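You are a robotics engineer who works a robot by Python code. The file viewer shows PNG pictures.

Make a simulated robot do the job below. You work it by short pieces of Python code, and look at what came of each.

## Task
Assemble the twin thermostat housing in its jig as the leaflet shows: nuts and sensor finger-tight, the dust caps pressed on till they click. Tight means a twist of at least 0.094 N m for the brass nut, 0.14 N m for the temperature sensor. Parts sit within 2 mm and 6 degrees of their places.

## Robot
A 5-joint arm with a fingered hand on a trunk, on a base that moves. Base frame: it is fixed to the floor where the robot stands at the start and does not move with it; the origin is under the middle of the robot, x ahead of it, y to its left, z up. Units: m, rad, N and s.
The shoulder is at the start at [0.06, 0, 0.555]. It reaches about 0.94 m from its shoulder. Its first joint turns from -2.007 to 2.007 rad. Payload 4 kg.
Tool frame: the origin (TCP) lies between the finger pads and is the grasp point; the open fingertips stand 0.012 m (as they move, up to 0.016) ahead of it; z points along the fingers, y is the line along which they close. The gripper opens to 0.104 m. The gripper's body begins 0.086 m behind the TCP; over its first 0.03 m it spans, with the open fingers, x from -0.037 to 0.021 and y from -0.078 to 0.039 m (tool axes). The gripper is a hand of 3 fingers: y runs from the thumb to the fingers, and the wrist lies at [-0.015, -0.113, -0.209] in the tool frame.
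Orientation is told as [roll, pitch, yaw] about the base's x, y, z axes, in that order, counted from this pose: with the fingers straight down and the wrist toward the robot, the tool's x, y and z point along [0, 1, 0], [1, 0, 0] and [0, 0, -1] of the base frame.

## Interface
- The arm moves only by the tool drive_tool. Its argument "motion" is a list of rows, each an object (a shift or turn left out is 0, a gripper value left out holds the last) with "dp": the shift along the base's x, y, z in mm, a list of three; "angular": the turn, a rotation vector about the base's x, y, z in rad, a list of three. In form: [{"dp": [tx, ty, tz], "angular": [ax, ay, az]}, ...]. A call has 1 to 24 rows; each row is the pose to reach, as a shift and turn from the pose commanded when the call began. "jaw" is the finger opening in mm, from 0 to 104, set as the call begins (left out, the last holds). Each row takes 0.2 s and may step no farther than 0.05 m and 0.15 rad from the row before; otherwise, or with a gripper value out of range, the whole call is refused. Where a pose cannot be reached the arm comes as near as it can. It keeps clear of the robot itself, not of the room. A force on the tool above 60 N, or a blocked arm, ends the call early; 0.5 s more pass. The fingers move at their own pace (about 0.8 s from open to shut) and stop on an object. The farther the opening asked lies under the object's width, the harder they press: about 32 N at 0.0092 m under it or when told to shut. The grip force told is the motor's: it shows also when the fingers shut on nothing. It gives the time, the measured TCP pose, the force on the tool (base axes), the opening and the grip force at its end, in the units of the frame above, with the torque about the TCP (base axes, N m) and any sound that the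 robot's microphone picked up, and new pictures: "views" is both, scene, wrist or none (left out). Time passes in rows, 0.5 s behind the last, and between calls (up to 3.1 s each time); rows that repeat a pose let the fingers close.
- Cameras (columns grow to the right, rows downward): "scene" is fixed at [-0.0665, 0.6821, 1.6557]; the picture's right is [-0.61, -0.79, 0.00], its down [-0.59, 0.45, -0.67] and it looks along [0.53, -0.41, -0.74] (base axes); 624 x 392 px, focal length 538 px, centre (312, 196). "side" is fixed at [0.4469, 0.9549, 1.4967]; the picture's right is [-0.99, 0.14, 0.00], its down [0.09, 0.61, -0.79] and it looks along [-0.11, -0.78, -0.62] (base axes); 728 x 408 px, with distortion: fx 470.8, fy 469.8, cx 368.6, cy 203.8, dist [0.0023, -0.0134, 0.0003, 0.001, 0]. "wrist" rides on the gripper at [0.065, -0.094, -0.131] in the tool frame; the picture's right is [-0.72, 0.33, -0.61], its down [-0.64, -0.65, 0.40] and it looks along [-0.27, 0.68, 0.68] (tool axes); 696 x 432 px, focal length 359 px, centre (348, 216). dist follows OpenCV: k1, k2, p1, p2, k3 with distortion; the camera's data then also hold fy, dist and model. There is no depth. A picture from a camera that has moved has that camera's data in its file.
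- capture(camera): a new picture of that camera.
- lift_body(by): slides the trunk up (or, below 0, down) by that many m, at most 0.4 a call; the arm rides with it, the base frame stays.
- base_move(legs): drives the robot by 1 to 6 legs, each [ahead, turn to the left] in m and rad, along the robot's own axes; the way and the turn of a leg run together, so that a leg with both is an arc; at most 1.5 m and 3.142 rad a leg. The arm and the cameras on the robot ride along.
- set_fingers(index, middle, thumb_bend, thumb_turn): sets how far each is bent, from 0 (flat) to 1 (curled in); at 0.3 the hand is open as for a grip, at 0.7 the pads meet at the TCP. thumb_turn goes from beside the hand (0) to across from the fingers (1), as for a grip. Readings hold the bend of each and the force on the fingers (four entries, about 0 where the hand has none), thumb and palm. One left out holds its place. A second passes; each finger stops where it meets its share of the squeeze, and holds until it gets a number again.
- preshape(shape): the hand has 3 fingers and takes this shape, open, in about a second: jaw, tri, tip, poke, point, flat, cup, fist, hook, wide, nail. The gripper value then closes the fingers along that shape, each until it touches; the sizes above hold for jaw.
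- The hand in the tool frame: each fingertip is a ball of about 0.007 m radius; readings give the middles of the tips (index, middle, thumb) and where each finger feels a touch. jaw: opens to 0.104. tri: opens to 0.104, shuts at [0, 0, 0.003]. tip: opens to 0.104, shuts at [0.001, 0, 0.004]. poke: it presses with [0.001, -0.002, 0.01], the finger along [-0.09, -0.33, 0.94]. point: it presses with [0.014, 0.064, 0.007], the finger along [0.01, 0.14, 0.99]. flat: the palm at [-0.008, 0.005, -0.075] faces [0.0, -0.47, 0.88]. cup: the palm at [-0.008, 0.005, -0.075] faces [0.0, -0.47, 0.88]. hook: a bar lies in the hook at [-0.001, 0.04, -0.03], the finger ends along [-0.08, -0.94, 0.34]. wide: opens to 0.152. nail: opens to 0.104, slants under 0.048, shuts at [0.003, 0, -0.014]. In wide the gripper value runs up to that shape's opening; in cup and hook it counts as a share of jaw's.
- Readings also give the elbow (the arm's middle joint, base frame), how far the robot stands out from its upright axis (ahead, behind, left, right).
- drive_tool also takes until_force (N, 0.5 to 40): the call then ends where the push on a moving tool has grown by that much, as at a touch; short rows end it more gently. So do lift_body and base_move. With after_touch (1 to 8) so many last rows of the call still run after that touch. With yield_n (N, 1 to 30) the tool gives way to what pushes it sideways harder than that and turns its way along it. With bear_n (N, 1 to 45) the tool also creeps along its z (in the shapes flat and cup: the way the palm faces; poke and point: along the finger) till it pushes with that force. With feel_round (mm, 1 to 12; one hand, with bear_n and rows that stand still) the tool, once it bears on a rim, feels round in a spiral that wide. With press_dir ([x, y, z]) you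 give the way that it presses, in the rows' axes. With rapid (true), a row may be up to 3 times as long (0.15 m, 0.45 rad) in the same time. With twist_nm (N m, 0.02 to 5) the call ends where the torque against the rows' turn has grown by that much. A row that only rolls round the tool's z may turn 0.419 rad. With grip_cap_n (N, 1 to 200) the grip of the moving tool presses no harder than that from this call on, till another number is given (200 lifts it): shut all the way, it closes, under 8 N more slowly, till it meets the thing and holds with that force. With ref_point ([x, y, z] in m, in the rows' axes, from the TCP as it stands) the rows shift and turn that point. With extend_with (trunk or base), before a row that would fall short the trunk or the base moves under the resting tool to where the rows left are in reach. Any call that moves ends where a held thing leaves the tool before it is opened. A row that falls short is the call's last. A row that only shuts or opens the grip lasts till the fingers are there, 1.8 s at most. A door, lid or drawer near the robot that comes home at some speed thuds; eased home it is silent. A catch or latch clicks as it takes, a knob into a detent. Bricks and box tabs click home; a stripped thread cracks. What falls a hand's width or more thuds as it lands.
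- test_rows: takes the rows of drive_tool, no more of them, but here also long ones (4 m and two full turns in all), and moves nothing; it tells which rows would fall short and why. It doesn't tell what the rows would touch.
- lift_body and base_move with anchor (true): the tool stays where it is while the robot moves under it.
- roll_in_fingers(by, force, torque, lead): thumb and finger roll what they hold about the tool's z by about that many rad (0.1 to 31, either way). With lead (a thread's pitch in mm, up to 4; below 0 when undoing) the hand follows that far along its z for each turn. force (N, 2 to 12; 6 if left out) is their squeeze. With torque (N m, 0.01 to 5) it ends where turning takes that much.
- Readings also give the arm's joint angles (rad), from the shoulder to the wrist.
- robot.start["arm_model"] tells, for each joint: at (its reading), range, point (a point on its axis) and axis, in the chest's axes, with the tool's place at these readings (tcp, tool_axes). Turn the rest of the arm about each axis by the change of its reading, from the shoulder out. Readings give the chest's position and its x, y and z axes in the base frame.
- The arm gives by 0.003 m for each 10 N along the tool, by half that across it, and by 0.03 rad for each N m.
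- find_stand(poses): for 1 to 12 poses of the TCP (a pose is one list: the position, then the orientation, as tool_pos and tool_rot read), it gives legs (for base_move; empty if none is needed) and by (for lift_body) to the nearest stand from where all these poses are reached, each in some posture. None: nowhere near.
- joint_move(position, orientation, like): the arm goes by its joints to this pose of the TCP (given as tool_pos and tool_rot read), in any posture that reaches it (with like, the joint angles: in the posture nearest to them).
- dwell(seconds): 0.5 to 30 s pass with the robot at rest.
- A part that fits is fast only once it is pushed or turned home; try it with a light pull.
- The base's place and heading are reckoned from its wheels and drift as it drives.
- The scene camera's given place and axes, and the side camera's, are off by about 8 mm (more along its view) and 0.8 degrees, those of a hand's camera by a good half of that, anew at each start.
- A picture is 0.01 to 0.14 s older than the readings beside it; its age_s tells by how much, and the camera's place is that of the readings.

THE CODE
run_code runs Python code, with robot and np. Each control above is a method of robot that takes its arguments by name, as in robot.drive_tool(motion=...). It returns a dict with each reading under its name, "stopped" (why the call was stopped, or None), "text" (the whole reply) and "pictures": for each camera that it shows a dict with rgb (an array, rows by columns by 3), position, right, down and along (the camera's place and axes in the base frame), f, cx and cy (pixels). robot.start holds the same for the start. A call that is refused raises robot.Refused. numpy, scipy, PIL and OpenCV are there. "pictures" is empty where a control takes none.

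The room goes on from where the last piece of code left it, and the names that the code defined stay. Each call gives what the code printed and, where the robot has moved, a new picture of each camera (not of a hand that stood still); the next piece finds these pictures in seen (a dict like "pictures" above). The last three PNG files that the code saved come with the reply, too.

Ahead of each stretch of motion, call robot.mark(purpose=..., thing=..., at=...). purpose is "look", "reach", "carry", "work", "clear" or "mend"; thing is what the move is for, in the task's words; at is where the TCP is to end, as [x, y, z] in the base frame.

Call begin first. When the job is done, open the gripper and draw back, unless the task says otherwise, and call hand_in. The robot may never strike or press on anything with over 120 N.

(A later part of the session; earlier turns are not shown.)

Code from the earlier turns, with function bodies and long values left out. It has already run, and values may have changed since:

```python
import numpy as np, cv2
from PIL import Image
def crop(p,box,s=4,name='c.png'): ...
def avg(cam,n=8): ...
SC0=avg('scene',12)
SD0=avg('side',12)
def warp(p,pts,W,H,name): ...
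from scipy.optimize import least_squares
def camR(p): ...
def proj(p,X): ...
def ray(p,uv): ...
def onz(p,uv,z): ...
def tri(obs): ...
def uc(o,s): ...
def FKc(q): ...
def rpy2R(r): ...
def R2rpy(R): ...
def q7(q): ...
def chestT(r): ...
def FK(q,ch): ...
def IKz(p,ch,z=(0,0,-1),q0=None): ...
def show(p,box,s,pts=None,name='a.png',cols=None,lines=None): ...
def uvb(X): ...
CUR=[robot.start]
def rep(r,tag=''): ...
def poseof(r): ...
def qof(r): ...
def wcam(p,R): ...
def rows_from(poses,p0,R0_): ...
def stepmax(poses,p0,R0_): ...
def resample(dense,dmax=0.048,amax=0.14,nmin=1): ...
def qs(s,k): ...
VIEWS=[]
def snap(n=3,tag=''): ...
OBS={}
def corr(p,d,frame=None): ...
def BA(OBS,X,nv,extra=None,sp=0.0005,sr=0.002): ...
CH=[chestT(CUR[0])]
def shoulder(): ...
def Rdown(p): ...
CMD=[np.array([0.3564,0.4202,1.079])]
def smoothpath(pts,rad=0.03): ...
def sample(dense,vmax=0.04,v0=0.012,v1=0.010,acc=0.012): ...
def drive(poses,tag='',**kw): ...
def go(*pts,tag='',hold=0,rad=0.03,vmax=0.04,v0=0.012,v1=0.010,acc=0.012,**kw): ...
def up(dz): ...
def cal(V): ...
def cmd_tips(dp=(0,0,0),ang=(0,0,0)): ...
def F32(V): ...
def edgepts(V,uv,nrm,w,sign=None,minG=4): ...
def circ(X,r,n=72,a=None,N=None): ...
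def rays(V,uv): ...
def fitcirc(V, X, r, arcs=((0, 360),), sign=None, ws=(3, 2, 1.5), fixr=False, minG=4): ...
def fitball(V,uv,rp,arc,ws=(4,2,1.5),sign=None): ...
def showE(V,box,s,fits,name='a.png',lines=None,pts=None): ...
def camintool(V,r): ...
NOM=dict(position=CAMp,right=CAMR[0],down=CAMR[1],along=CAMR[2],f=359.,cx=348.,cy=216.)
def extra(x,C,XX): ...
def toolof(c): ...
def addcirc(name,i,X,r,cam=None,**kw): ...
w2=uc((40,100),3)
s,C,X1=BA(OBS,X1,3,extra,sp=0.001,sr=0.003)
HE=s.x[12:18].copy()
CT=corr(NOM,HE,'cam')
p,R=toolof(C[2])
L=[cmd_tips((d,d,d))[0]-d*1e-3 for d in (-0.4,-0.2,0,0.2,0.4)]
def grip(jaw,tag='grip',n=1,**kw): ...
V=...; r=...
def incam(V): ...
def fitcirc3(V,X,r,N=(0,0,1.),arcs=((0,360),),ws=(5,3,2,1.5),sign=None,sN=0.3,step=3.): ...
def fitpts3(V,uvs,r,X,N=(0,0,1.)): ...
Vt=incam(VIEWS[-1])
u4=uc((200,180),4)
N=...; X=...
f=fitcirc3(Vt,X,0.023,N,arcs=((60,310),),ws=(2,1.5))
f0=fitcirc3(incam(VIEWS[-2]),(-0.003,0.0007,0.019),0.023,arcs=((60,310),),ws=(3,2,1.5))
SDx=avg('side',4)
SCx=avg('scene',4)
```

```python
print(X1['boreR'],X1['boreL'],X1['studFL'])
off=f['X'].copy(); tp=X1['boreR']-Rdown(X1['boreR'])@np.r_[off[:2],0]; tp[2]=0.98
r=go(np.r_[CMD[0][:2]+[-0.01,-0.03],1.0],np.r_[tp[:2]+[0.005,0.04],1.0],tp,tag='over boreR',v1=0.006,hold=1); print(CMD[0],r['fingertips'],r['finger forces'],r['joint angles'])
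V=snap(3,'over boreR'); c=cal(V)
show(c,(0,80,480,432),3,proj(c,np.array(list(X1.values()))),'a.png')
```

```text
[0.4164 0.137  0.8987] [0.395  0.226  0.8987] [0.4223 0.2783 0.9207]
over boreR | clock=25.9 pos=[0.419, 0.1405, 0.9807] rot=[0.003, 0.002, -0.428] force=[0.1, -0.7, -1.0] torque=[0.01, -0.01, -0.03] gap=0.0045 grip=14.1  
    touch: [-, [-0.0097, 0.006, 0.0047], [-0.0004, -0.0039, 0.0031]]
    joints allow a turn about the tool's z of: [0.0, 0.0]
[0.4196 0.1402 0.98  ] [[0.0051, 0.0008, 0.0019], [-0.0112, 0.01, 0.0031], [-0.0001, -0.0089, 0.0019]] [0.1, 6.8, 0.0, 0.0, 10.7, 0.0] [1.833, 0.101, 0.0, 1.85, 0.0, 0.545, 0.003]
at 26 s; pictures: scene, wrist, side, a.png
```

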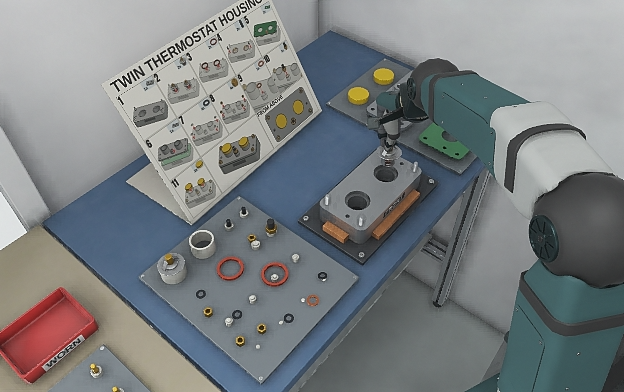

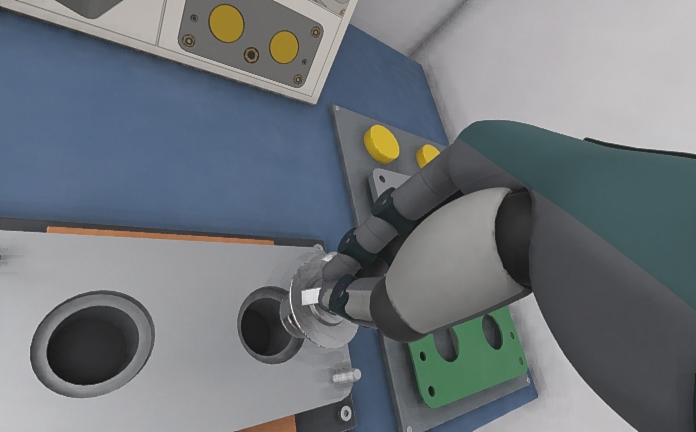

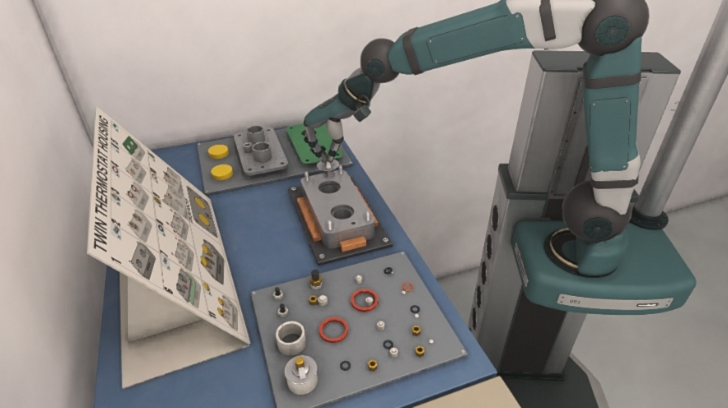

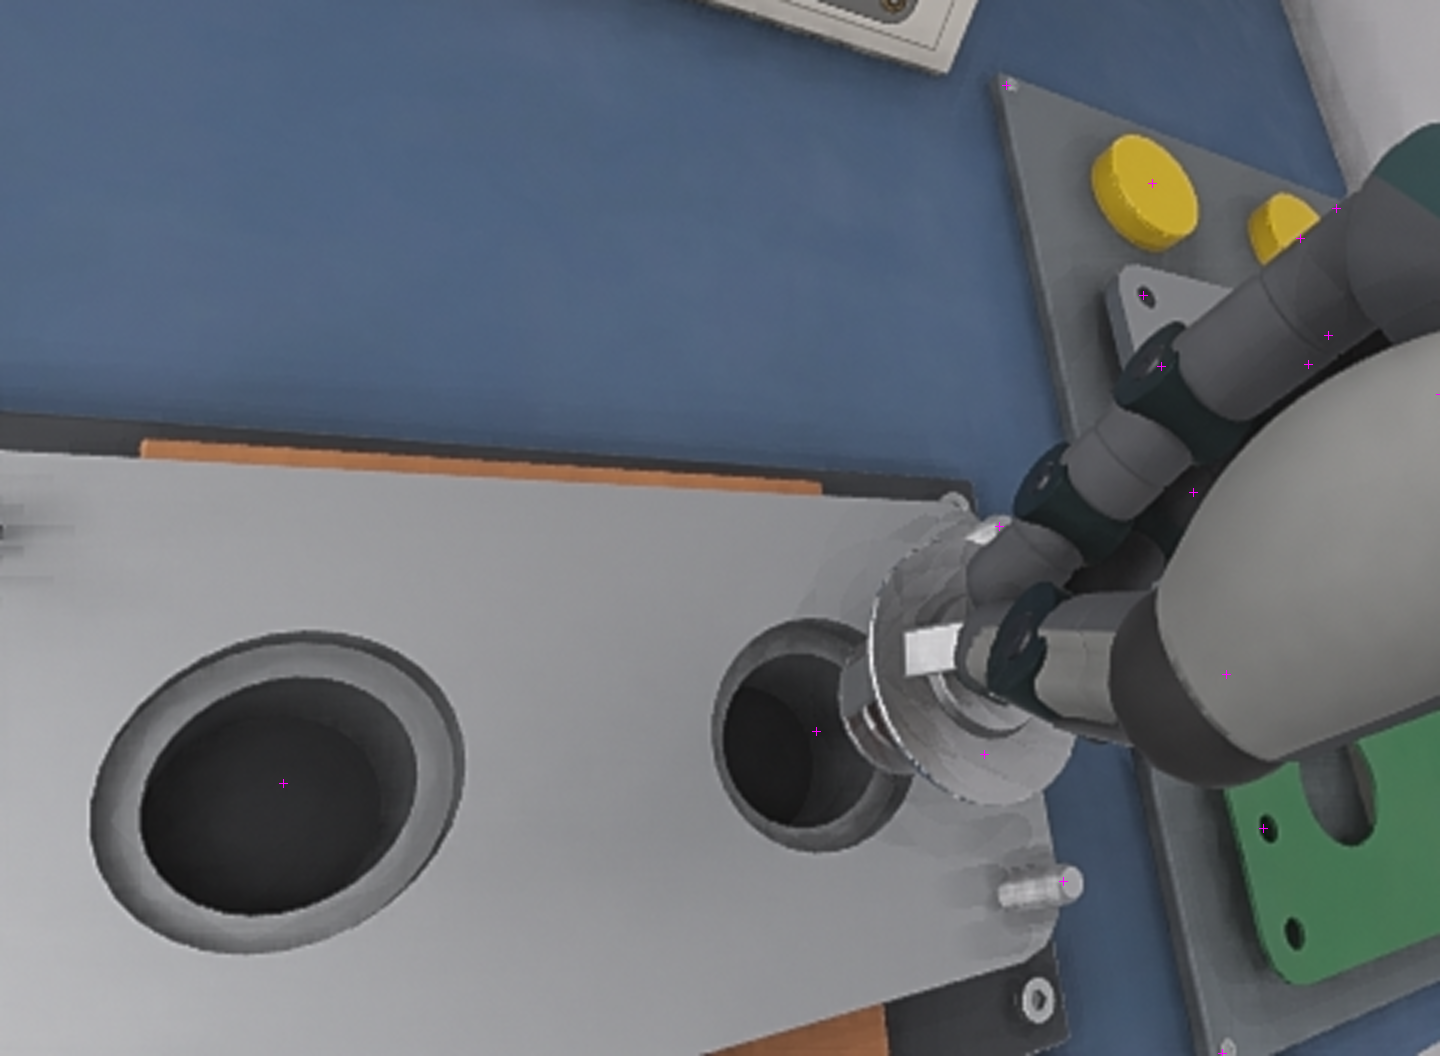

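```python
iv=len(VIEWS)-1; print(iv); C[iv]=c; u3=uc((0,80),3)
for k,uv in {'t2a':(1011,85),'covFL':(1146,297),'gdL':(1268,828),'t2c':(1228,1047),'studNR':(1071,883),'capL':(1153,184)}.items(): OBS[k].append((iv,u3(*uv)))
fL=addcirc('boreL',iv,X1['boreL'],0.024,ws=(4,3,2),sign=(1,1,1)); fR=addcirc('boreR',iv,X1['boreR'],0.024,arcs=((45,300),),ws=(4,3,2),sign=(1,1,1))
# better fits of the bores in the fixed cameras
for cam,im in (('scene',SC0),('side',SD0)):
    cc=dict(C[cam]); cc['f32']=im['f32']
    for k in ('boreL','boreR'): addcirc(k,cam,X1[k],0.024,cam=cc,ws=(2,1.5),sign=(1,1,1))
def BA2(sp=0.0008,sr=0.0025):
    global s,C,X1,HE,CT
    s,C,XX=BA(OBS,X1,len(VIEWS),extra,sp=sp,sr=sr); X1.update(XX); HE=s.x[12:18].copy(); CT=corr(NOM,HE,'cam'); print('cost',round(s.cost,1),'HE',HE)
BA2()
for k in X1:
    if any(v==iv for v,uv in OBS[k]): print(k,X1[k],[np.round(proj(C[v],X1[k])[0]-uv,1) for v,uv in OBS[k]])
print(toolof(C[iv])[0],R2rpy(toolof(C[iv])[1]))
fL=fitcirc(C[iv],X1['boreL'],0.024,sign=(1,1,1)); fR=fitcirc(C[iv],X1['boreR'],0.024,arcs=((45,300),),sign=(1,1,1)); print(fL['X'],fL['r'],fR['X'],fR['r'])
for dz in (0.004,0.005,0.006,0.007):
    fi=fitcirc(C[iv],fL['X']-[0,0,dz],0.0185,ws=(5,3,2),sign=(1,1,1)); print(dz,fi['X']-fL['X'],fi['r'])
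ft=fitcirc3(incam(V),f['X'],0.023,f['N'],arcs=((60,280),),ws=(2,1.5)); print(ft['X'],ft['N'],ft['mad'])
showE(C[iv],(0,220,380,432),3.5,[fL,fR,fi,ft],'a.png')
```

```text
5
boreL 5 [0.3953 0.2246 0.8987] 23.89 0.04 90
boreR 5 [0.4169 0.1358 0.8987] 23.9 0.05 64
boreL scene [0.3954 0.2259 0.8987] 23.7 0.19 90
boreR scene [0.4168 0.1371 0.8987] 23.7 0.23 90
boreL side [0.3952 0.2256 0.8987] 23.5 0.21 90
boreR side [0.4169 0.1367 0.8987] 23.47 0.23 90
cost 35.9 HE [-0.0026  0.003   0.0005 -0.0037 -0.0047  0.0012]
studNR [0.3889 0.0856 0.9185] [array([0.2, 0.1]), array([ 0.1, -0.3]), array([-0.1, -0.1])]
boreL [0.3953 0.225  0.8986] [array([-0.,  0.]), array([ 0. , -0.1]), array([-0.,  0.])]
boreR [0.4168 0.1361 0.8986] [array([ 0., -0.]), array([-0.1,  0. ]), array([0.1, 0.1])]
capL [ 0.6689 -0.005   0.8698] [array([-0.2,  0.3]), array([0. , 0.3]), array([ 0.1, -0. ]), array([ 0.2, -0. ])]
covFL [0.6008 0.0093 0.8754] [array([0.1, 0.1]), array([0. , 0.1]), array([ 0. , -0.1])]
gdL [ 0.4183 -0.0344  0.8695] [array([ 0.1, -0. ]), array([ 0.1, -0.1]), array([-0., -0.])]
t2a [0.6982 0.0582 0.8545] [array([-0.1, -0.8]), array([ 0.1, -0.1]), array([-0.1,  0.1])]
t2c [ 0.3594 -0.0245  0.8545] [array([-0.1, -1.6]), array([-0. ,  0.3]), array([-0. ,  0.1])]
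[0.4201 0.1405 0.9791] [ 0.0034  0.0018 -0.4303]
[0.3953 0.225  0.8986] 0.023886913865521008 [0.4168 0.1362 0.8986] 0.023913319157199273
0.004 [-0.0006  0.0003 -0.004 ] 0.017895156625183817
0.005 [-0.0004  0.0002 -0.005 ] 0.017979322339623592
0.006 [-0.0003  0.0001 -0.006 ] 0.018063487959840346
0.007 [-0.0001  0.0001 -0.007 ] 0.01814765211634406
[-0.0039 -0.003   0.0179] [0.0339 0.0092 0.9994] 0.10439248271488372
at 26 s; pictures: a.png
```

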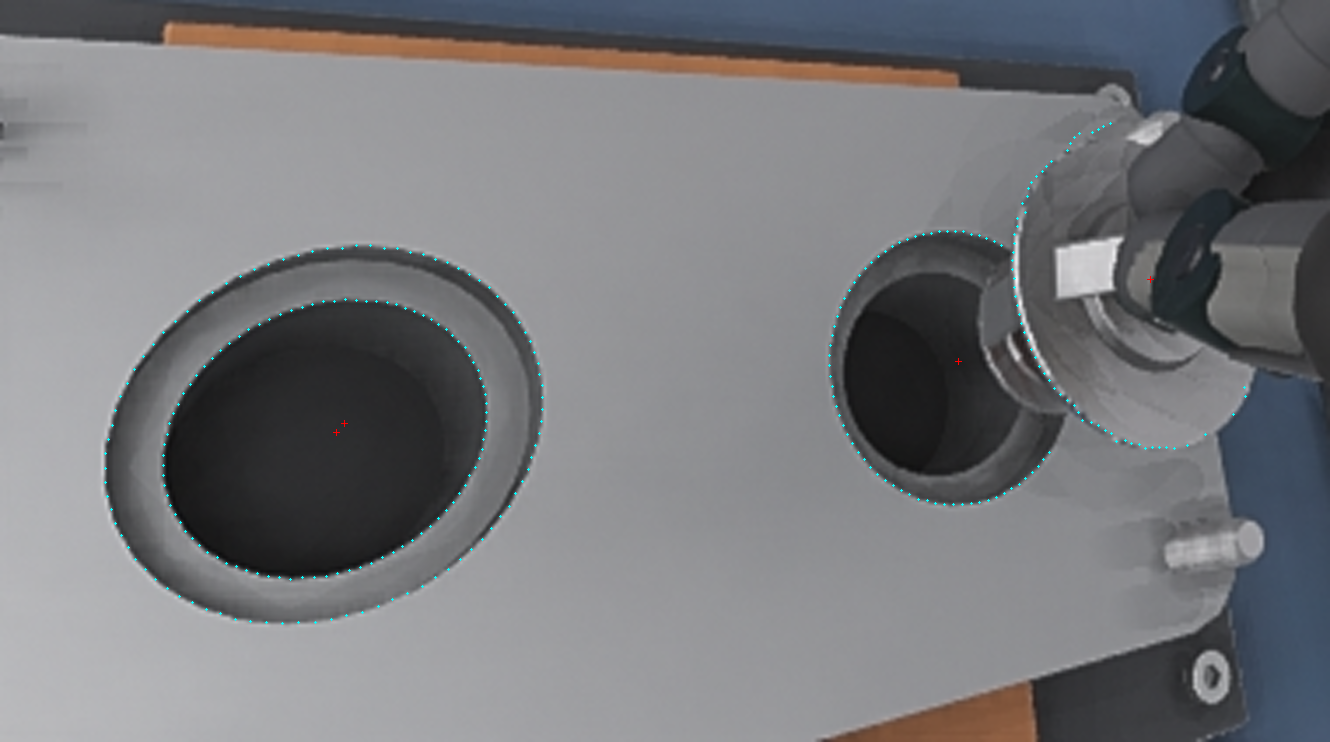

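```python
pa,Ra=toolof(C[iv]); off=np.array([-0.0042,-0.0016,0.0210])
d=X1['boreR']+[0,0,0.005]-(pa+Ra@off); print(d)
r=go(CMD[0]+[d[0],d[1],-0.02],CMD[0]+d,tag='in bore',vmax=0.012,v0=0.008,v1=0.003,acc=0.003,until_force=4); print(CMD[0])
V=snap(3,'flange above rim'); c=cal(V)
fR=fitcirc(c,X1['boreR'],0.0239,arcs=((120,240),),ws=(4,3,2),sign=(1,1,1),fixr=True); print(fR['X']-X1['boreR'],fR['mad'])
crop(V,(240,220,400,380),6,'a.png')
```

```text
[-0.     -0.0013 -0.0545]
in bore | clock=28.5 pos=[0.4185, 0.1402, 0.9252] rot=[0.003, 0.0, -0.428] force=[-0.9, -0.4, -1.0] torque=[0.02, -0.03, 0.02] gap=0.0045 grip=14.2  
    touch: [-, [-0.0096, 0.0062, 0.0044], [-0.0012, -0.0037, 0.001]]
    joints allow a turn about the tool's z of: [0.0, 0.0]
[0.4195 0.1389 0.9255]
[-0.0012 -0.001   0.    ] 0.05115214338533747
at 29 s; pictures: scene, wrist, side, a.png
```

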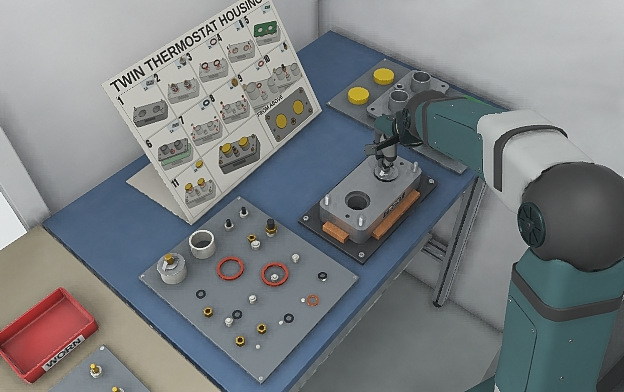

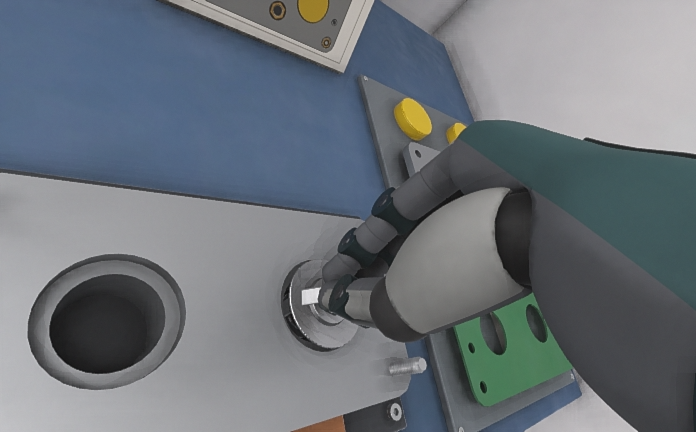

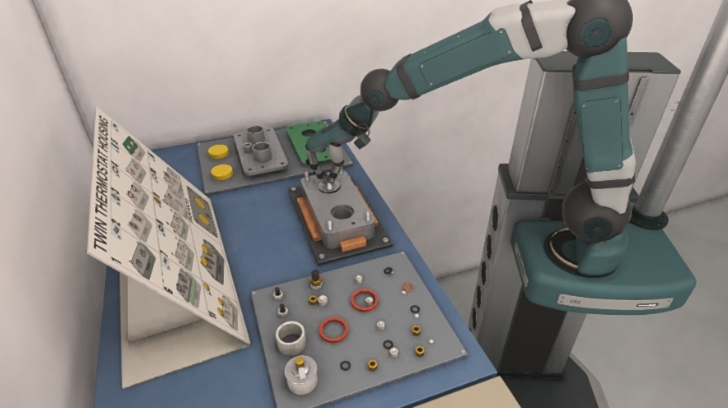

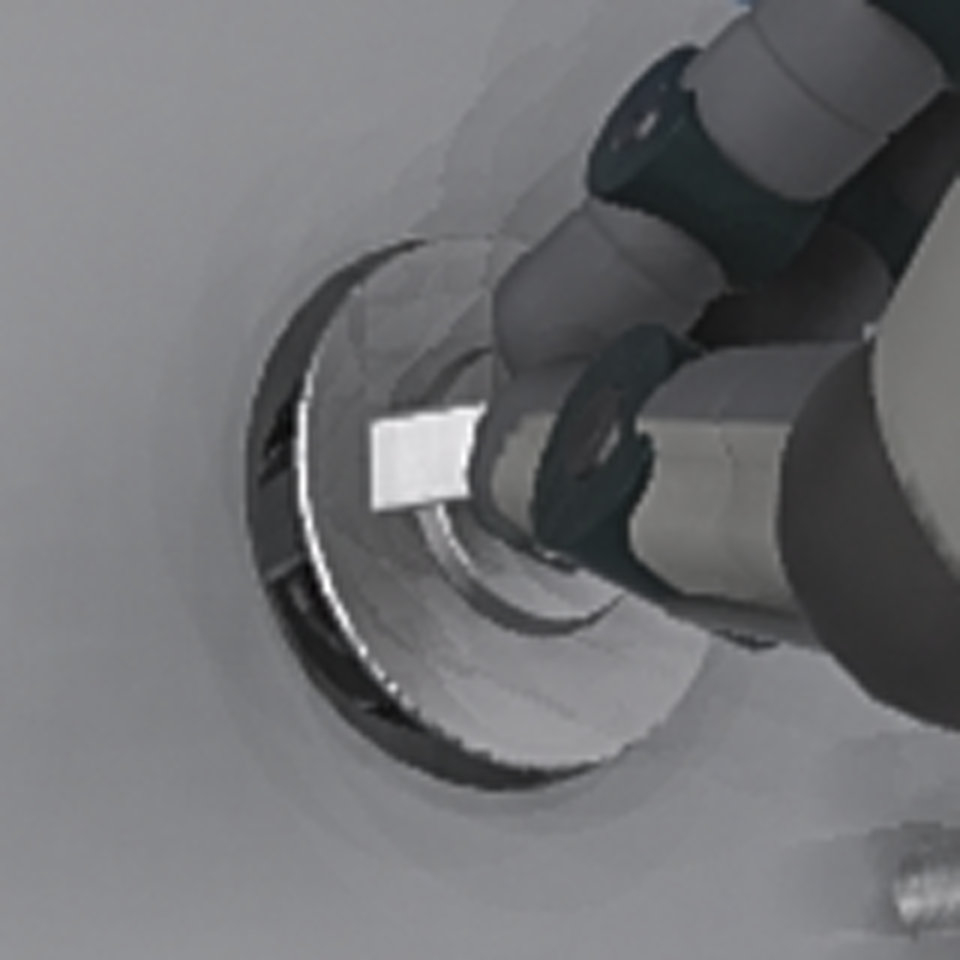

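```python
def refine(V,circs=(),pts=(),sp=0.001,sr=0.002,c0=None):
    # circs: (X,r,arcs,sign); pts: (X,uv). returns the camera that fits the known things best
    c0=c0 or cal(V); c=c0; x=np.zeros(6)
    for ws in ((4,3,2),(1.5,)):
        Es=[(np.array(X),r,fitcirc(c,X,r,arcs=arcs,sign=sg,ws=ws,fixr=True)['E']) for X,r,arcs,sg in circs]
        def f(x):
            cc=corr(c0,x); res=[x/np.array([sp]*3+[sr]*3)]
            for X,r,E in Es:
                D=rays(cc,E); Q=cc['position']+D*((X[2]-cc['position'][2])/D[:,2])[:,None]; res.append((np.linalg.norm(Q-X,axis=1)-r)/0.0003)
            for X,uv in pts: res.append((proj(cc,X)[0]-uv)/0.4)
            return np.concatenate(res)
        so=least_squares(f,x,loss='soft_l1',x_scale=0.001); x=so.x; c=corr(c0,x)
    c['fits']=[dict(E=E,uv=proj(c,X)[0]) for X,r,E in Es]; c['res']=np.median(abs(so.fun[6:])); c['dx']=x; return c
P1=(1,1,1);M1=(-1,-1,-1);FULL=((0,360),)
c=refine(V,[(X1['boreL'],0.0239,FULL,P1),(X1['boreR'],0.0239,((110,250),),P1)]); pa,Ra=toolof(c); print(c['dx'],c['res'],pa,R2rpy(Ra))
print('flange-bore',pa+Ra@off-X1['boreR'])
ft=fitcirc3(incam(V),f['X'],0.023,f['N'],arcs=((90,280),),ws=(2,1.5),sN=0.02); print(ft['X'],ft['N'],ft['mad'],pa+Ra@ft['X']-X1['boreR'])
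showE(c,(240,220,400,380),6,c['fits']+[ft],'a.png',lines=[f['line']])
```

```text
[ 0.0011  0.0008 -0.      0.0005 -0.0004  0.0003] 0.1548040044993306 [0.4209 0.1396 0.9246] [ 0.0013  0.0007 -0.4294]
flange-bore [0.0009 0.0003 0.005 ]
[-0.0054 -0.0018  0.0212] [ 0.0237 -0.0106  0.9997] 0.07393632314976577 [ 0.0002 -0.0007  0.0048]
at 29 s; pictures: a.png
```

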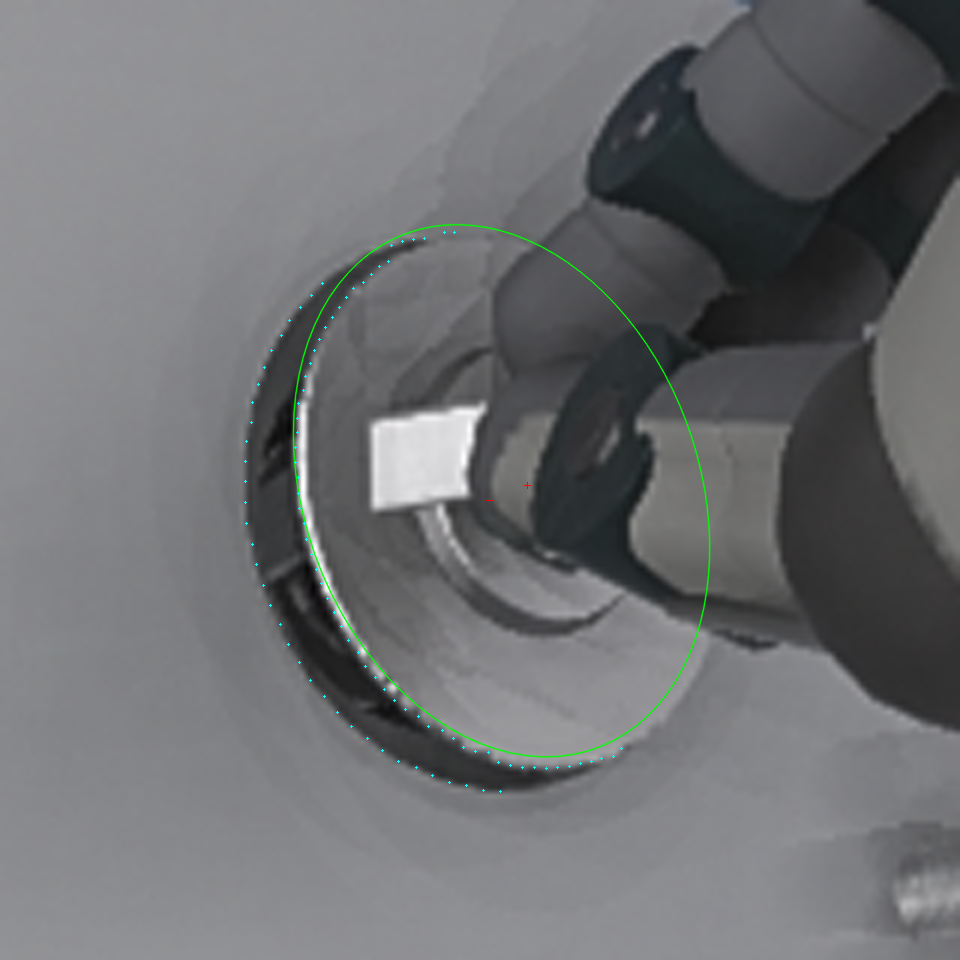

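```python
r=go(CMD[0]+[0,0.0004,-0.003],CMD[0]+[0,0.0004,-0.013],tag='seat',vmax=0.0025,v0=0.0025,v1=0.0015,acc=0.002,until_force=3); print(r['fingertips'],r['finger forces'])
V=snap(2,'seated'); crop(V,(240,220,400,380),6,'a.png')
```

```text
seat | clock=29.6 pos=[0.4205, 0.1394, 0.9243] rot=[0.003, 0.0, -0.428] force=[0.1, 1.1, 0.2] torque=[-0.01, 0.02, 0.0] gap=0.0045 grip=13.8 STOP: stopped in row 3: the force on the tool changed by as much as was asked; the commanded pose now lies on the row's line, as far along as the tool got
    touch: [-, [-0.0109, 0.0052, 0.005], [-0.0014, -0.0042, 0.0023]]
    joints allow a turn about the tool's z of: [0.0, 0.0]
    stopped in row 3: the force on the tool changed by as much as was asked; the commanded pose now lies on the row's line, as far along as the tool got
[[0.0051, 0.0008, 0.0019], [-0.011, 0.009, 0.0028], [-0.0001, -0.0089, 0.0019]] [0.1, 6.7, 0.0, 0.1, 10.7, 0.0]
at 30 s; pictures: scene, wrist, side, a.png
```

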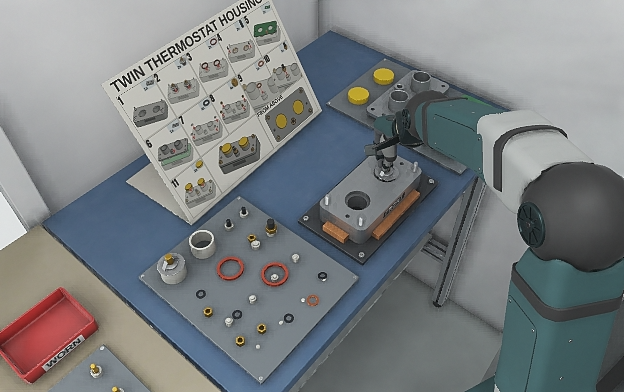

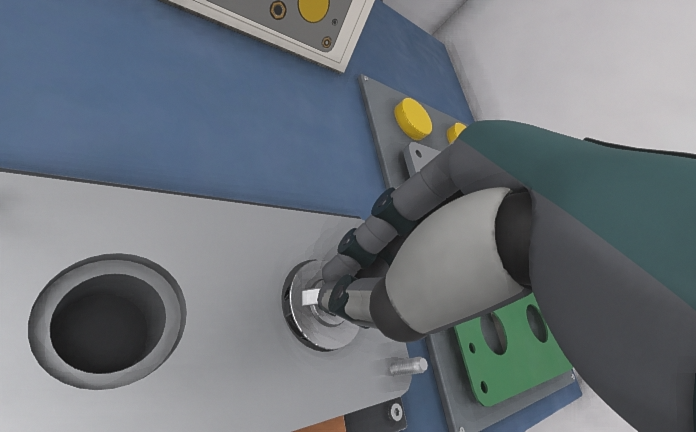

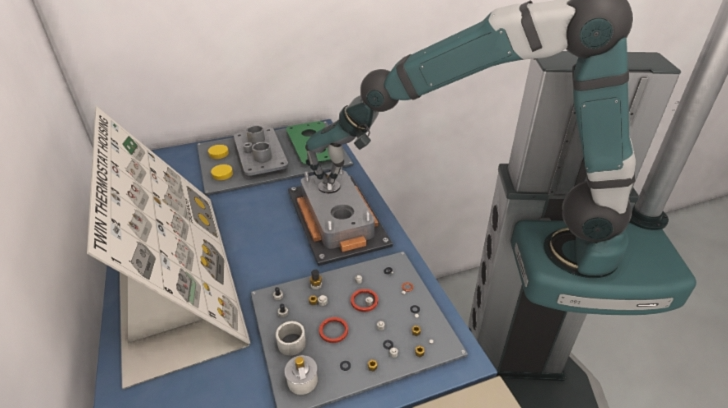

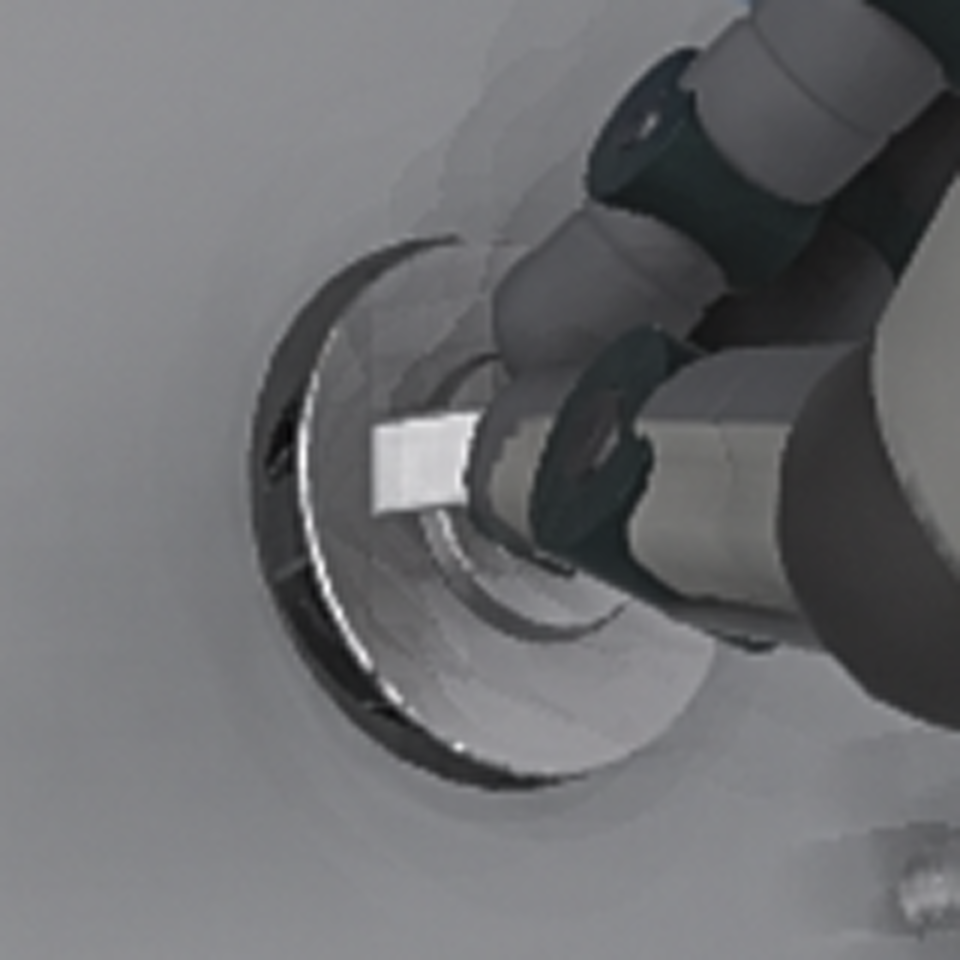

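```python
Vt=incam(VIEWS[4]); 
Ls=[]
for dz,rr in ((0.02,0.0172),(0.025,0.0155),(0.03,0.014)):
    e=circ(f['X']+f['N']*dz,rr,N=f['N']); Ls.append(proj(Vt,e))
show(Vt,(260,270,340,350),12,None,'a.png',lines=Ls)
u7=uc((260,230),7)
pts=[u7(*p) for p in [(165,455),(135,500),(125,560),(140,635),(180,695),(240,738),(290,745)]]
D=rays(Vt,np.array(pts))
for dz in (0.015,0.018,0.021,0.024,0.027,0.03):
    X=f['X']+f['N']*dz; Q=Vt['position']+D*(((X-Vt['position'])@f['N'])/(D@f['N']))[:,None]; print(dz,np.round(np.linalg.norm(Q-X,axis=1)*1e3,1))
c=refine(V,[(X1['boreL'],0.0239,FULL,P1),(X1['boreR'],0.0239,((110,250),),P1)]); pa,Ra=toolof(c); print(c['dx'],c['res'],pa,R2rpy(Ra))
ft=fitcirc3(incam(V),ft['X'],0.023,ft['N'],arcs=((90,280),),ws=(2,1.5),sN=0.05); print(ft['X'],ft['N'],ft['mad'],pa+Ra@ft['X']-X1['boreR'])
SDx=avg('side',3);SCx=avg('scene',3)
Image.fromarray(np.hstack([crop(SDx,(290,130,370,220),8,'b.png'),crop(SCx,(345,120,425,210),8,'b.png')])).save('b.png')
```

```text
0.015 [16.5 18.5 19.7 20.2 19.5 18.2 16.5]
0.018 [14.9 16.6 17.6 18.  17.5 16.5 15.2]
0.021 [13.6 14.8 15.5 15.8 15.4 14.9 14.1]
0.024 [12.7 13.2 13.4 13.6 13.4 13.5 13.4]
0.027 [12.1 11.8 11.5 11.4 11.5 12.3 13.1]
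0.03 [11.9 10.6  9.6  9.2  9.7 11.6 13.2]
[ 0.0003  0.0012 -0.0014  0.0008 -0.     -0.0001] 0.1571925937499455 [0.4209 0.1397 0.924 ] [ 0.0021 -0.0003 -0.4288]
[-0.0056 -0.0023  0.02  ] [0.0085 0.0266 0.9996] 0.06096906938377229 [-0.0003 -0.0006  0.0054]
at 30 s; pictures: a.png, b.png
```

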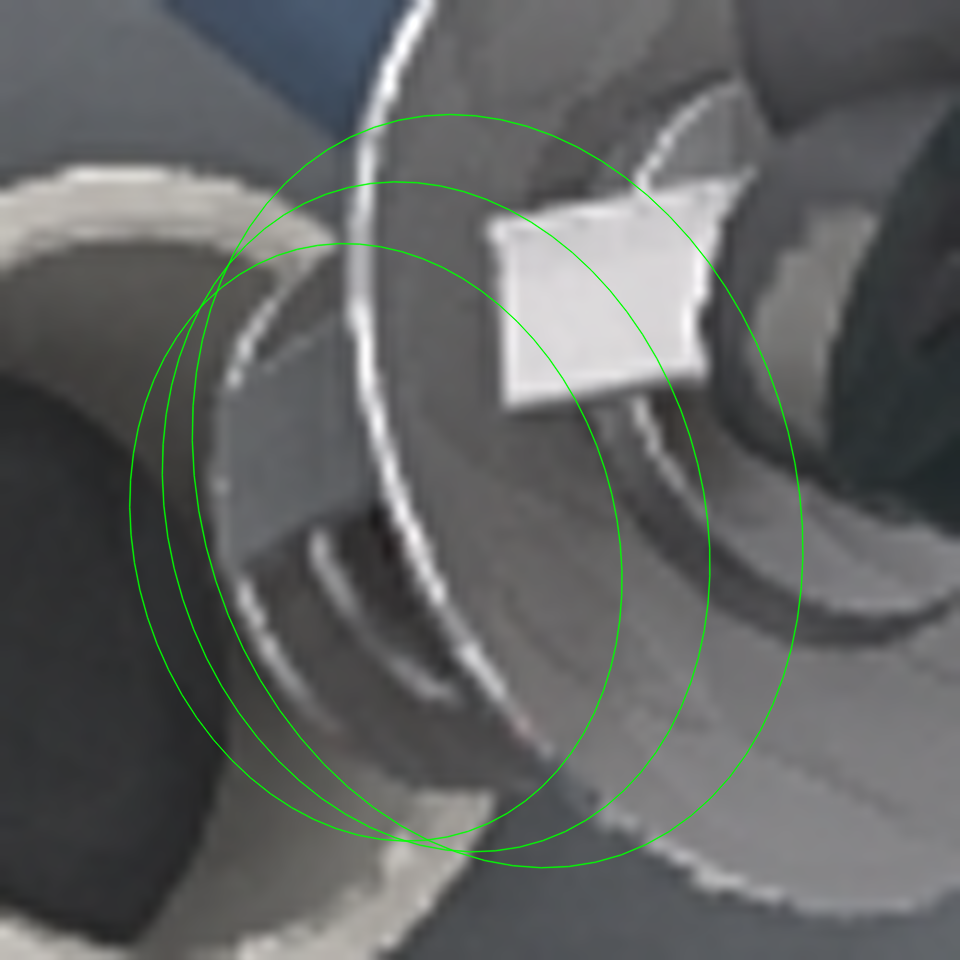

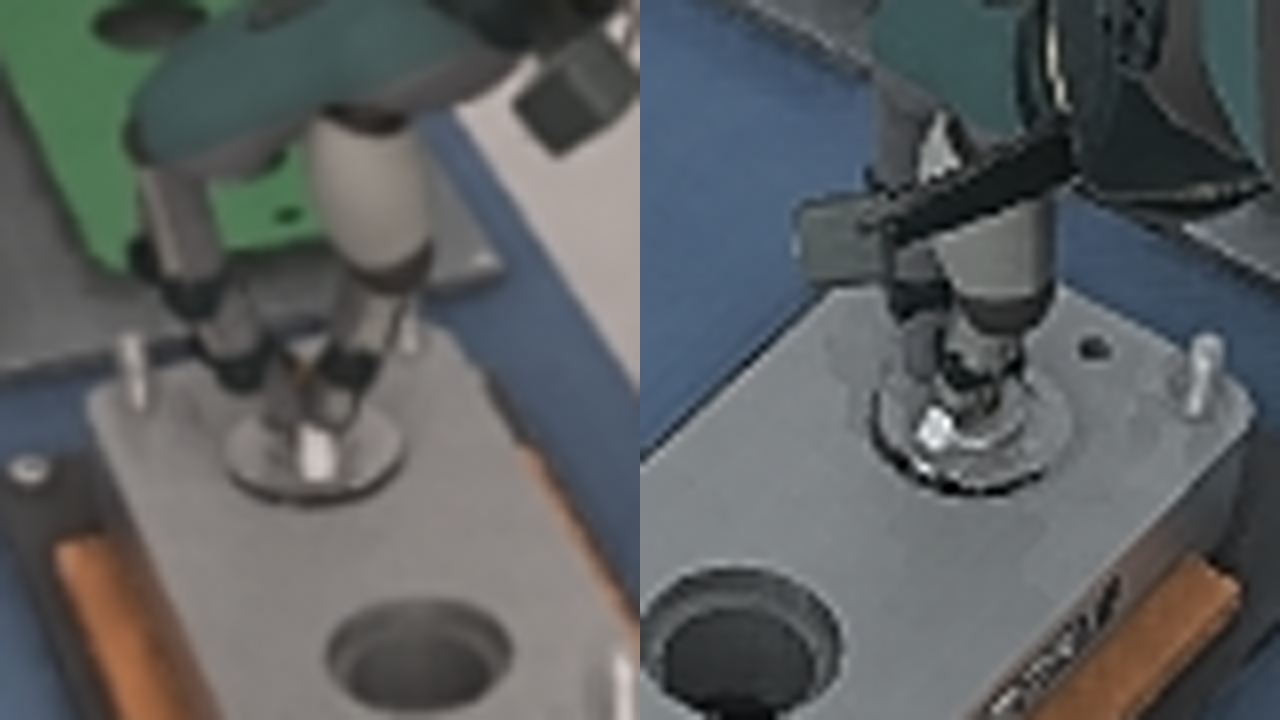

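```python
def withim(cam,im): q=dict(C[cam]); q['rgb']=im['rgb']; q['f32']=im['f32']; return q
sd=withim('side',SDx); sc=withim('scene',SCx)
Xf=pa+Ra@ft['X']
def enh(V,box,s,lines=None,lo=None,hi=None,pts=None):
    x0,y0,x1,y1=box; a=F32(V)[y0:y1,x0:x1]; lo=np.percentile(a,2) if lo is None else lo; hi=np.percentile(a,98) if hi is None else hi
    q=dict(rgb=np.uint8(np.clip((F32(V)-lo)/(hi-lo)*255,0,255))); return show(q,box,s,pts,'tmp.png',lines=lines)
A=[enh(sd,(312,168,348,202),16),enh(sd,(312,168,348,202),16,[proj(sd,circ(Xf,0.023))])]
B=[enh(sc,(367,155,403,189),16),enh(sc,(367,155,403,189),16,[proj(sc,circ(Xf,0.023))])]
Image.fromarray(np.vstack([np.hstack(A),np.hstack(B)])).save('a.png')
Image.fromarray(enh(c,(270,245,370,360),10,lo=60,hi=170)).save('b.png')
```

```text
at 30 s; pictures: a.png, tmp.png, b.png
```

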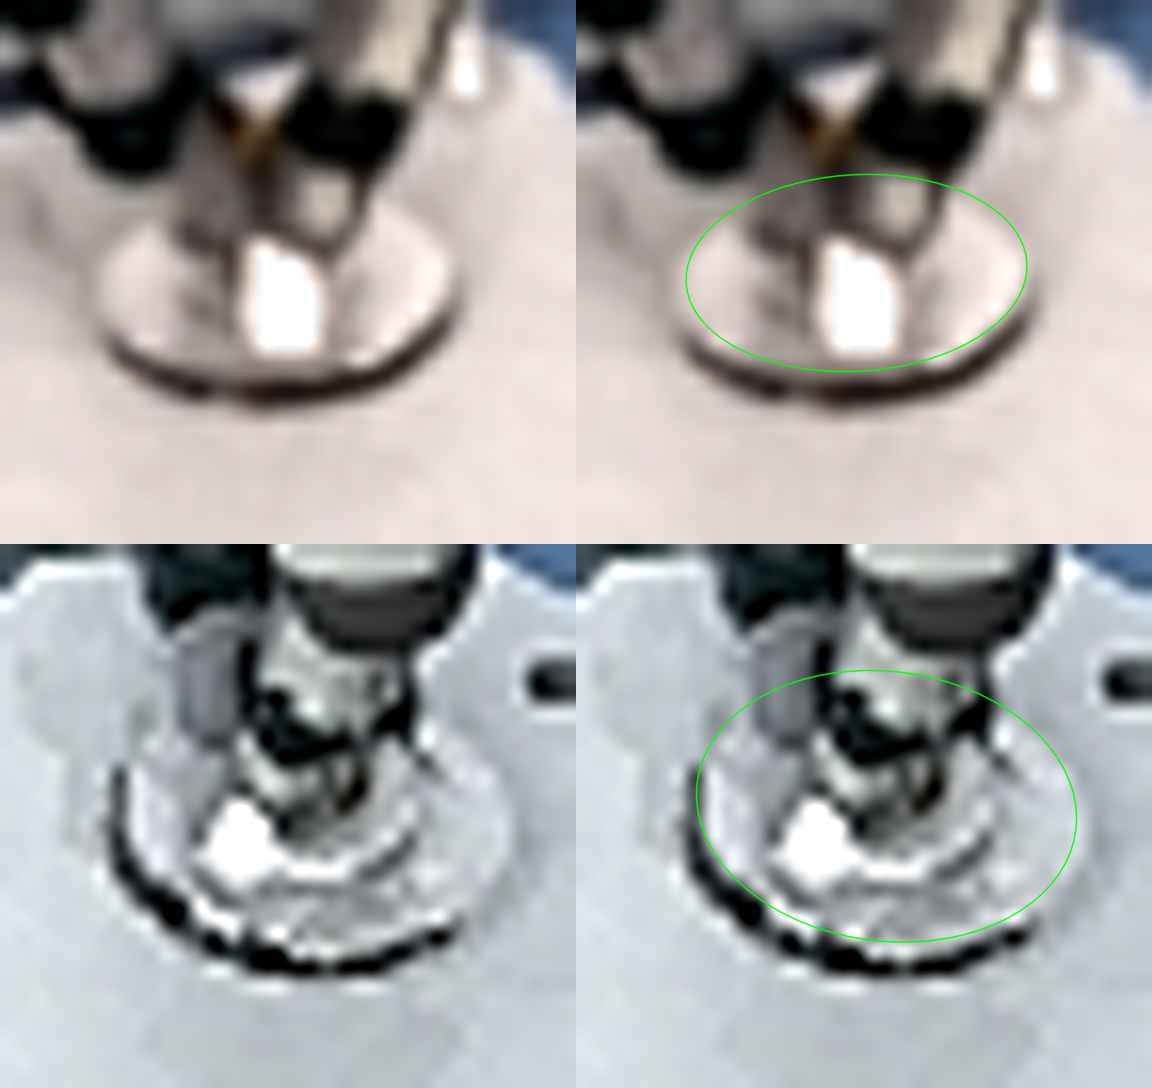

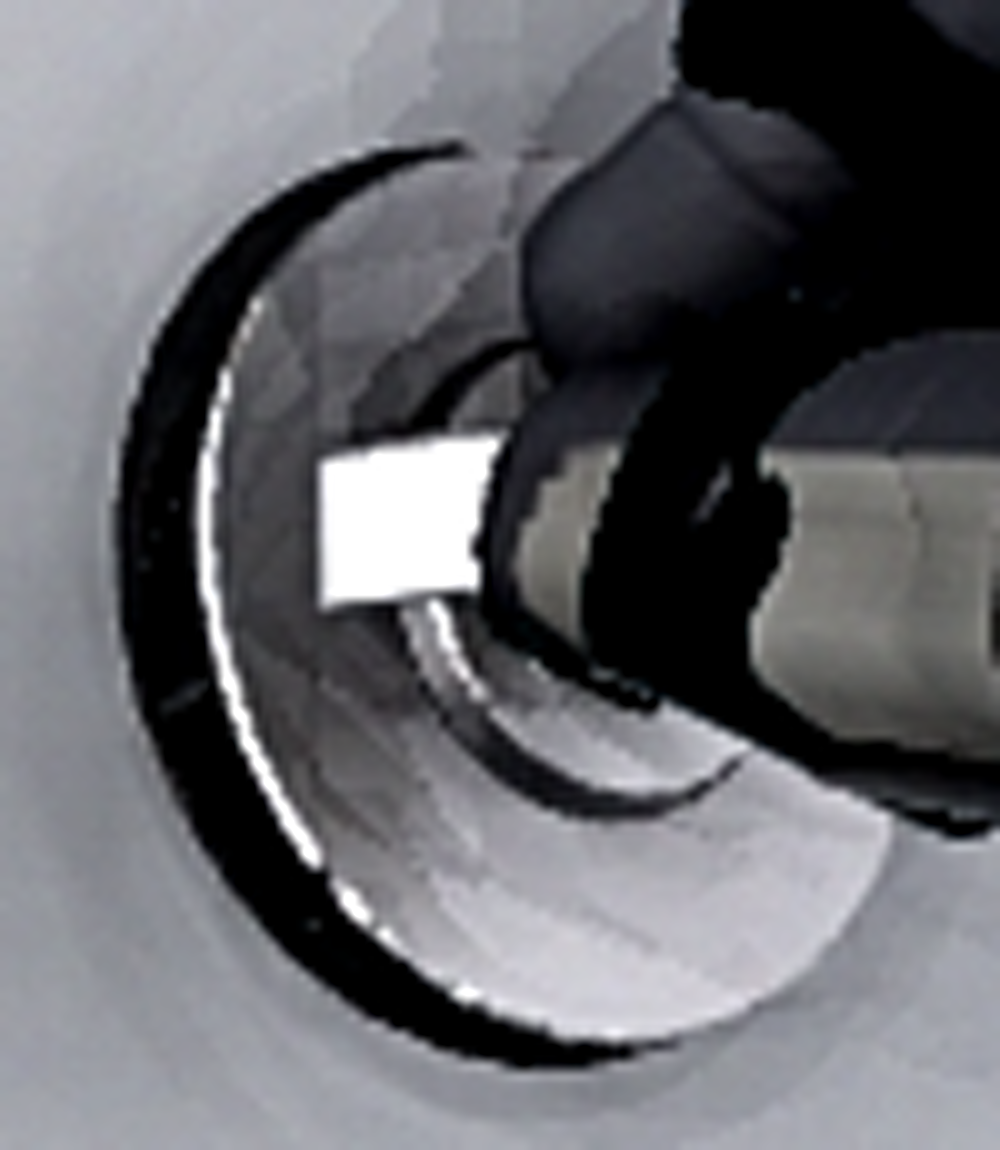

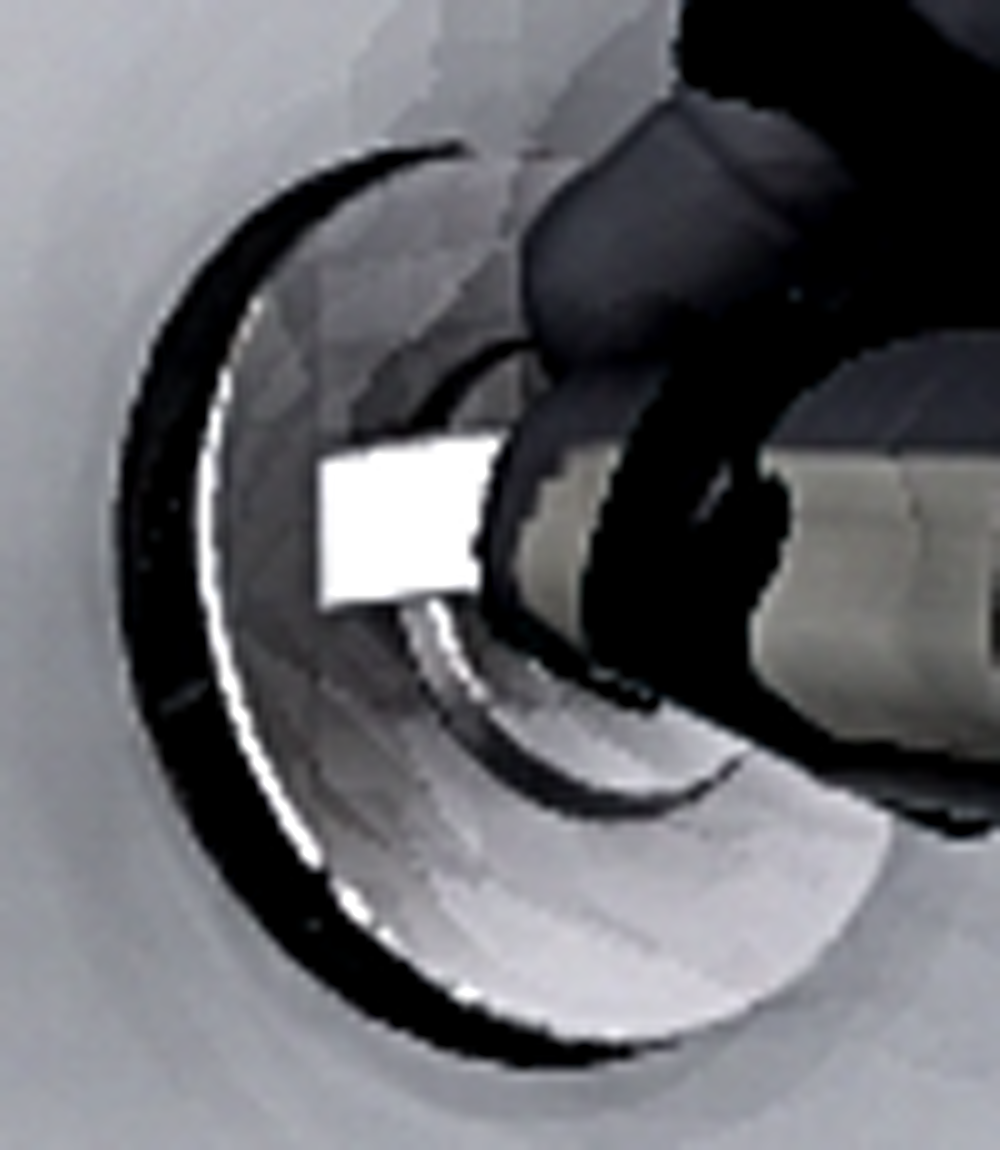

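```python
import os; os.remove('tmp.png')
def show(p,box,s,pts=None,name='a.png',cols=None,lines=None):
    im=p['rgb']; x0,y0,x1,y1=box; c=cv2.resize(np.ascontiguousarray(im[y0:y1,x0:x1]),None,fx=s,fy=s,interpolation=cv2.INTER_CUBIC)
    if pts is not None:
        for i,uv in enumerate(pts):
            u,v=(uv[0]-box[0])*s-.5,(uv[1]-box[1])*s-.5
            if abs(u)<1e4 and abs(v)<1e4: cv2.drawMarker(c,(int(round(u)),int(round(v))),(255,0,255),cv2.MARKER_CROSS,9,1)
    if lines is not None:
        for L in lines: cv2.polylines(c,[np.int32(np.round(((np.array(L)-box[:2])*s-.5)*16))],False,(0,255,0),1,cv2.LINE_AA,4)
    if name: Image.fromarray(c).save(name)
    return c
def enh(V,box,s,lines=None,lo=None,hi=None,pts=None):
    x0,y0,x1,y1=box; a=F32(V)[y0:y1,x0:x1]; lo=np.percentile(a,2) if lo is None else lo; hi=np.percentile(a,98) if hi is None else hi
    q=dict(rgb=np.uint8(np.clip((F32(V)-lo)/(hi-lo)*255,0,255))); return show(q,box,s,pts,None,lines=lines)
for i in (0,1,2): ff=fitcirc(C[i],X1['fl2'],0.023); print(X1['fl2'],ff['r'])
# hand-picked edge points of the flange
e1=uc((270,245),10); e2=uc((312,168),16); e3=uc((367,155),16)
Ew=np.array([e1(*p) for p in [(560,155),(460,157),(370,190),(290,255),(235,335),(200,450),(197,560),(218,700),(270,815),(350,925),(470,1005),(600,1042),(720,1030),(820,965),(875,890),(893,825)]])
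Es=np.array([e2(*p) for p in [(98,290),(115,330),(200,372),(280,384),(360,370),(430,322),(455,270),(430,215),(130,235)]])
Ec=np.array([e3(u,v-544) for u,v in [(130,800),(150,860),(230,925),(320,952),(420,932),(490,885),(513,825),(490,750)]])
def fitmulti(obs,X,r,freeR=True,sN=0.05):
    def un(x): N=np.array([x[3],x[4],1.]); return x[:3]*1e-3,N/np.linalg.norm(N),x[5]*1e-3
    def f(x):
        XX,N,rr=un(x); res=[x[3:5]/sN,[(x[5]-r*1e3)/(0.5 if freeR else 0.01)]]
        for V,E,sg in obs:
            D=rays(V,E); Q=V['position']+D*(((XX-V['position'])@N)/(D@N))[:,None]; res.append((np.linalg.norm(Q-XX,axis=1)-rr)*1e3/sg)
        return np.concatenate(res)
    so=least_squares(f,np.r_[np.array(X)*1e3,0,0,r*1e3]); return un(so.x)+(so,)
X,N,rr,so=fitmulti([(c,Ew,0.15),(sd,Es,0.7),(sc,Ec,0.6)],Xf,0.0232); print(X-X1['boreR'],N,rr,np.round(so.fun,1)); print(Ra.T@(X-pa))
```

```text
[0.4805 0.5685 0.8878] 0.023434819884108577
[0.4805 0.5685 0.8878] 0.023292165836404855
[0.4805 0.5685 0.8878] 0.023274368080107712
[ 0.0001 -0.0023  0.0025] [-0.0021  0.0043  1.    ] 0.02316764695362944 [-0.   0.1 -0.1  0.9 -0.3 -0.8 -0.6  0.5  0.5 -0.5  1.   0.2  0.9 -1.6 -1.2  0.9  1.2  0.8 -3.6  1.6  1.1 -0.7  0.6  0.9 -0.1  1.2  2.9  0.5 -1.  -1.5 -1.5
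  0.2 -0.8  0.4  1.2  2.5]
[-0.007  -0.0012  0.0229]
at 30 s; pictures: none, as the robot has not moved
```

```python
def synccmd():
    L=[cmd_tips((d,d,d))[0]-d*1e-3 for d in (-0.375,-0.125,0.125,0.375)]
    return (np.mean(L,0)-np.array(CUR[0]['fingertips'])@CMD[1].T).mean(0)
print(synccmd(),CMD[0])
p=CMD[0].copy()
r=drive([(q,Rdown(q)) for q in [p+[0,0.0012,0.0005],p+[0,0.0022,0.0005],p+[0,0.0022,0.0]]+[p+[0,0.0022,-0.002*k] for k in range(1,6)]],'seat',until_force=4); print(r['fingertips'],r['finger forces'])
V=snap(2,'seated'); crop(V,(240,220,400,380),6,'a.png')
```

```text
[0.4199 0.1394 0.9246] [0.4205 0.1394 0.9243]
seat | clock=31.6 pos=[0.4203, 0.1427, 0.9166] rot=[0.004, 0.0, -0.429] force=[0.0, 0.3, 1.1] torque=[-0.04, -0.04, 0.0] gap=0.0044 grip=13.8  
    touch: [-, [-0.0115, 0.0049, 0.0057], [-0.0011, -0.0049, 0.002]]
    joints allow a turn about the tool's z of: [0.0, 0.0]
[[0.0051, 0.0008, 0.0019], [-0.012, 0.0092, 0.0034], [-0.0001, -0.0089, 0.0019]] [0.0, 7.5, 0.0, 0.0, 11.2, 0.0]
at 32 s; pictures: scene, wrist, side, a.png
```

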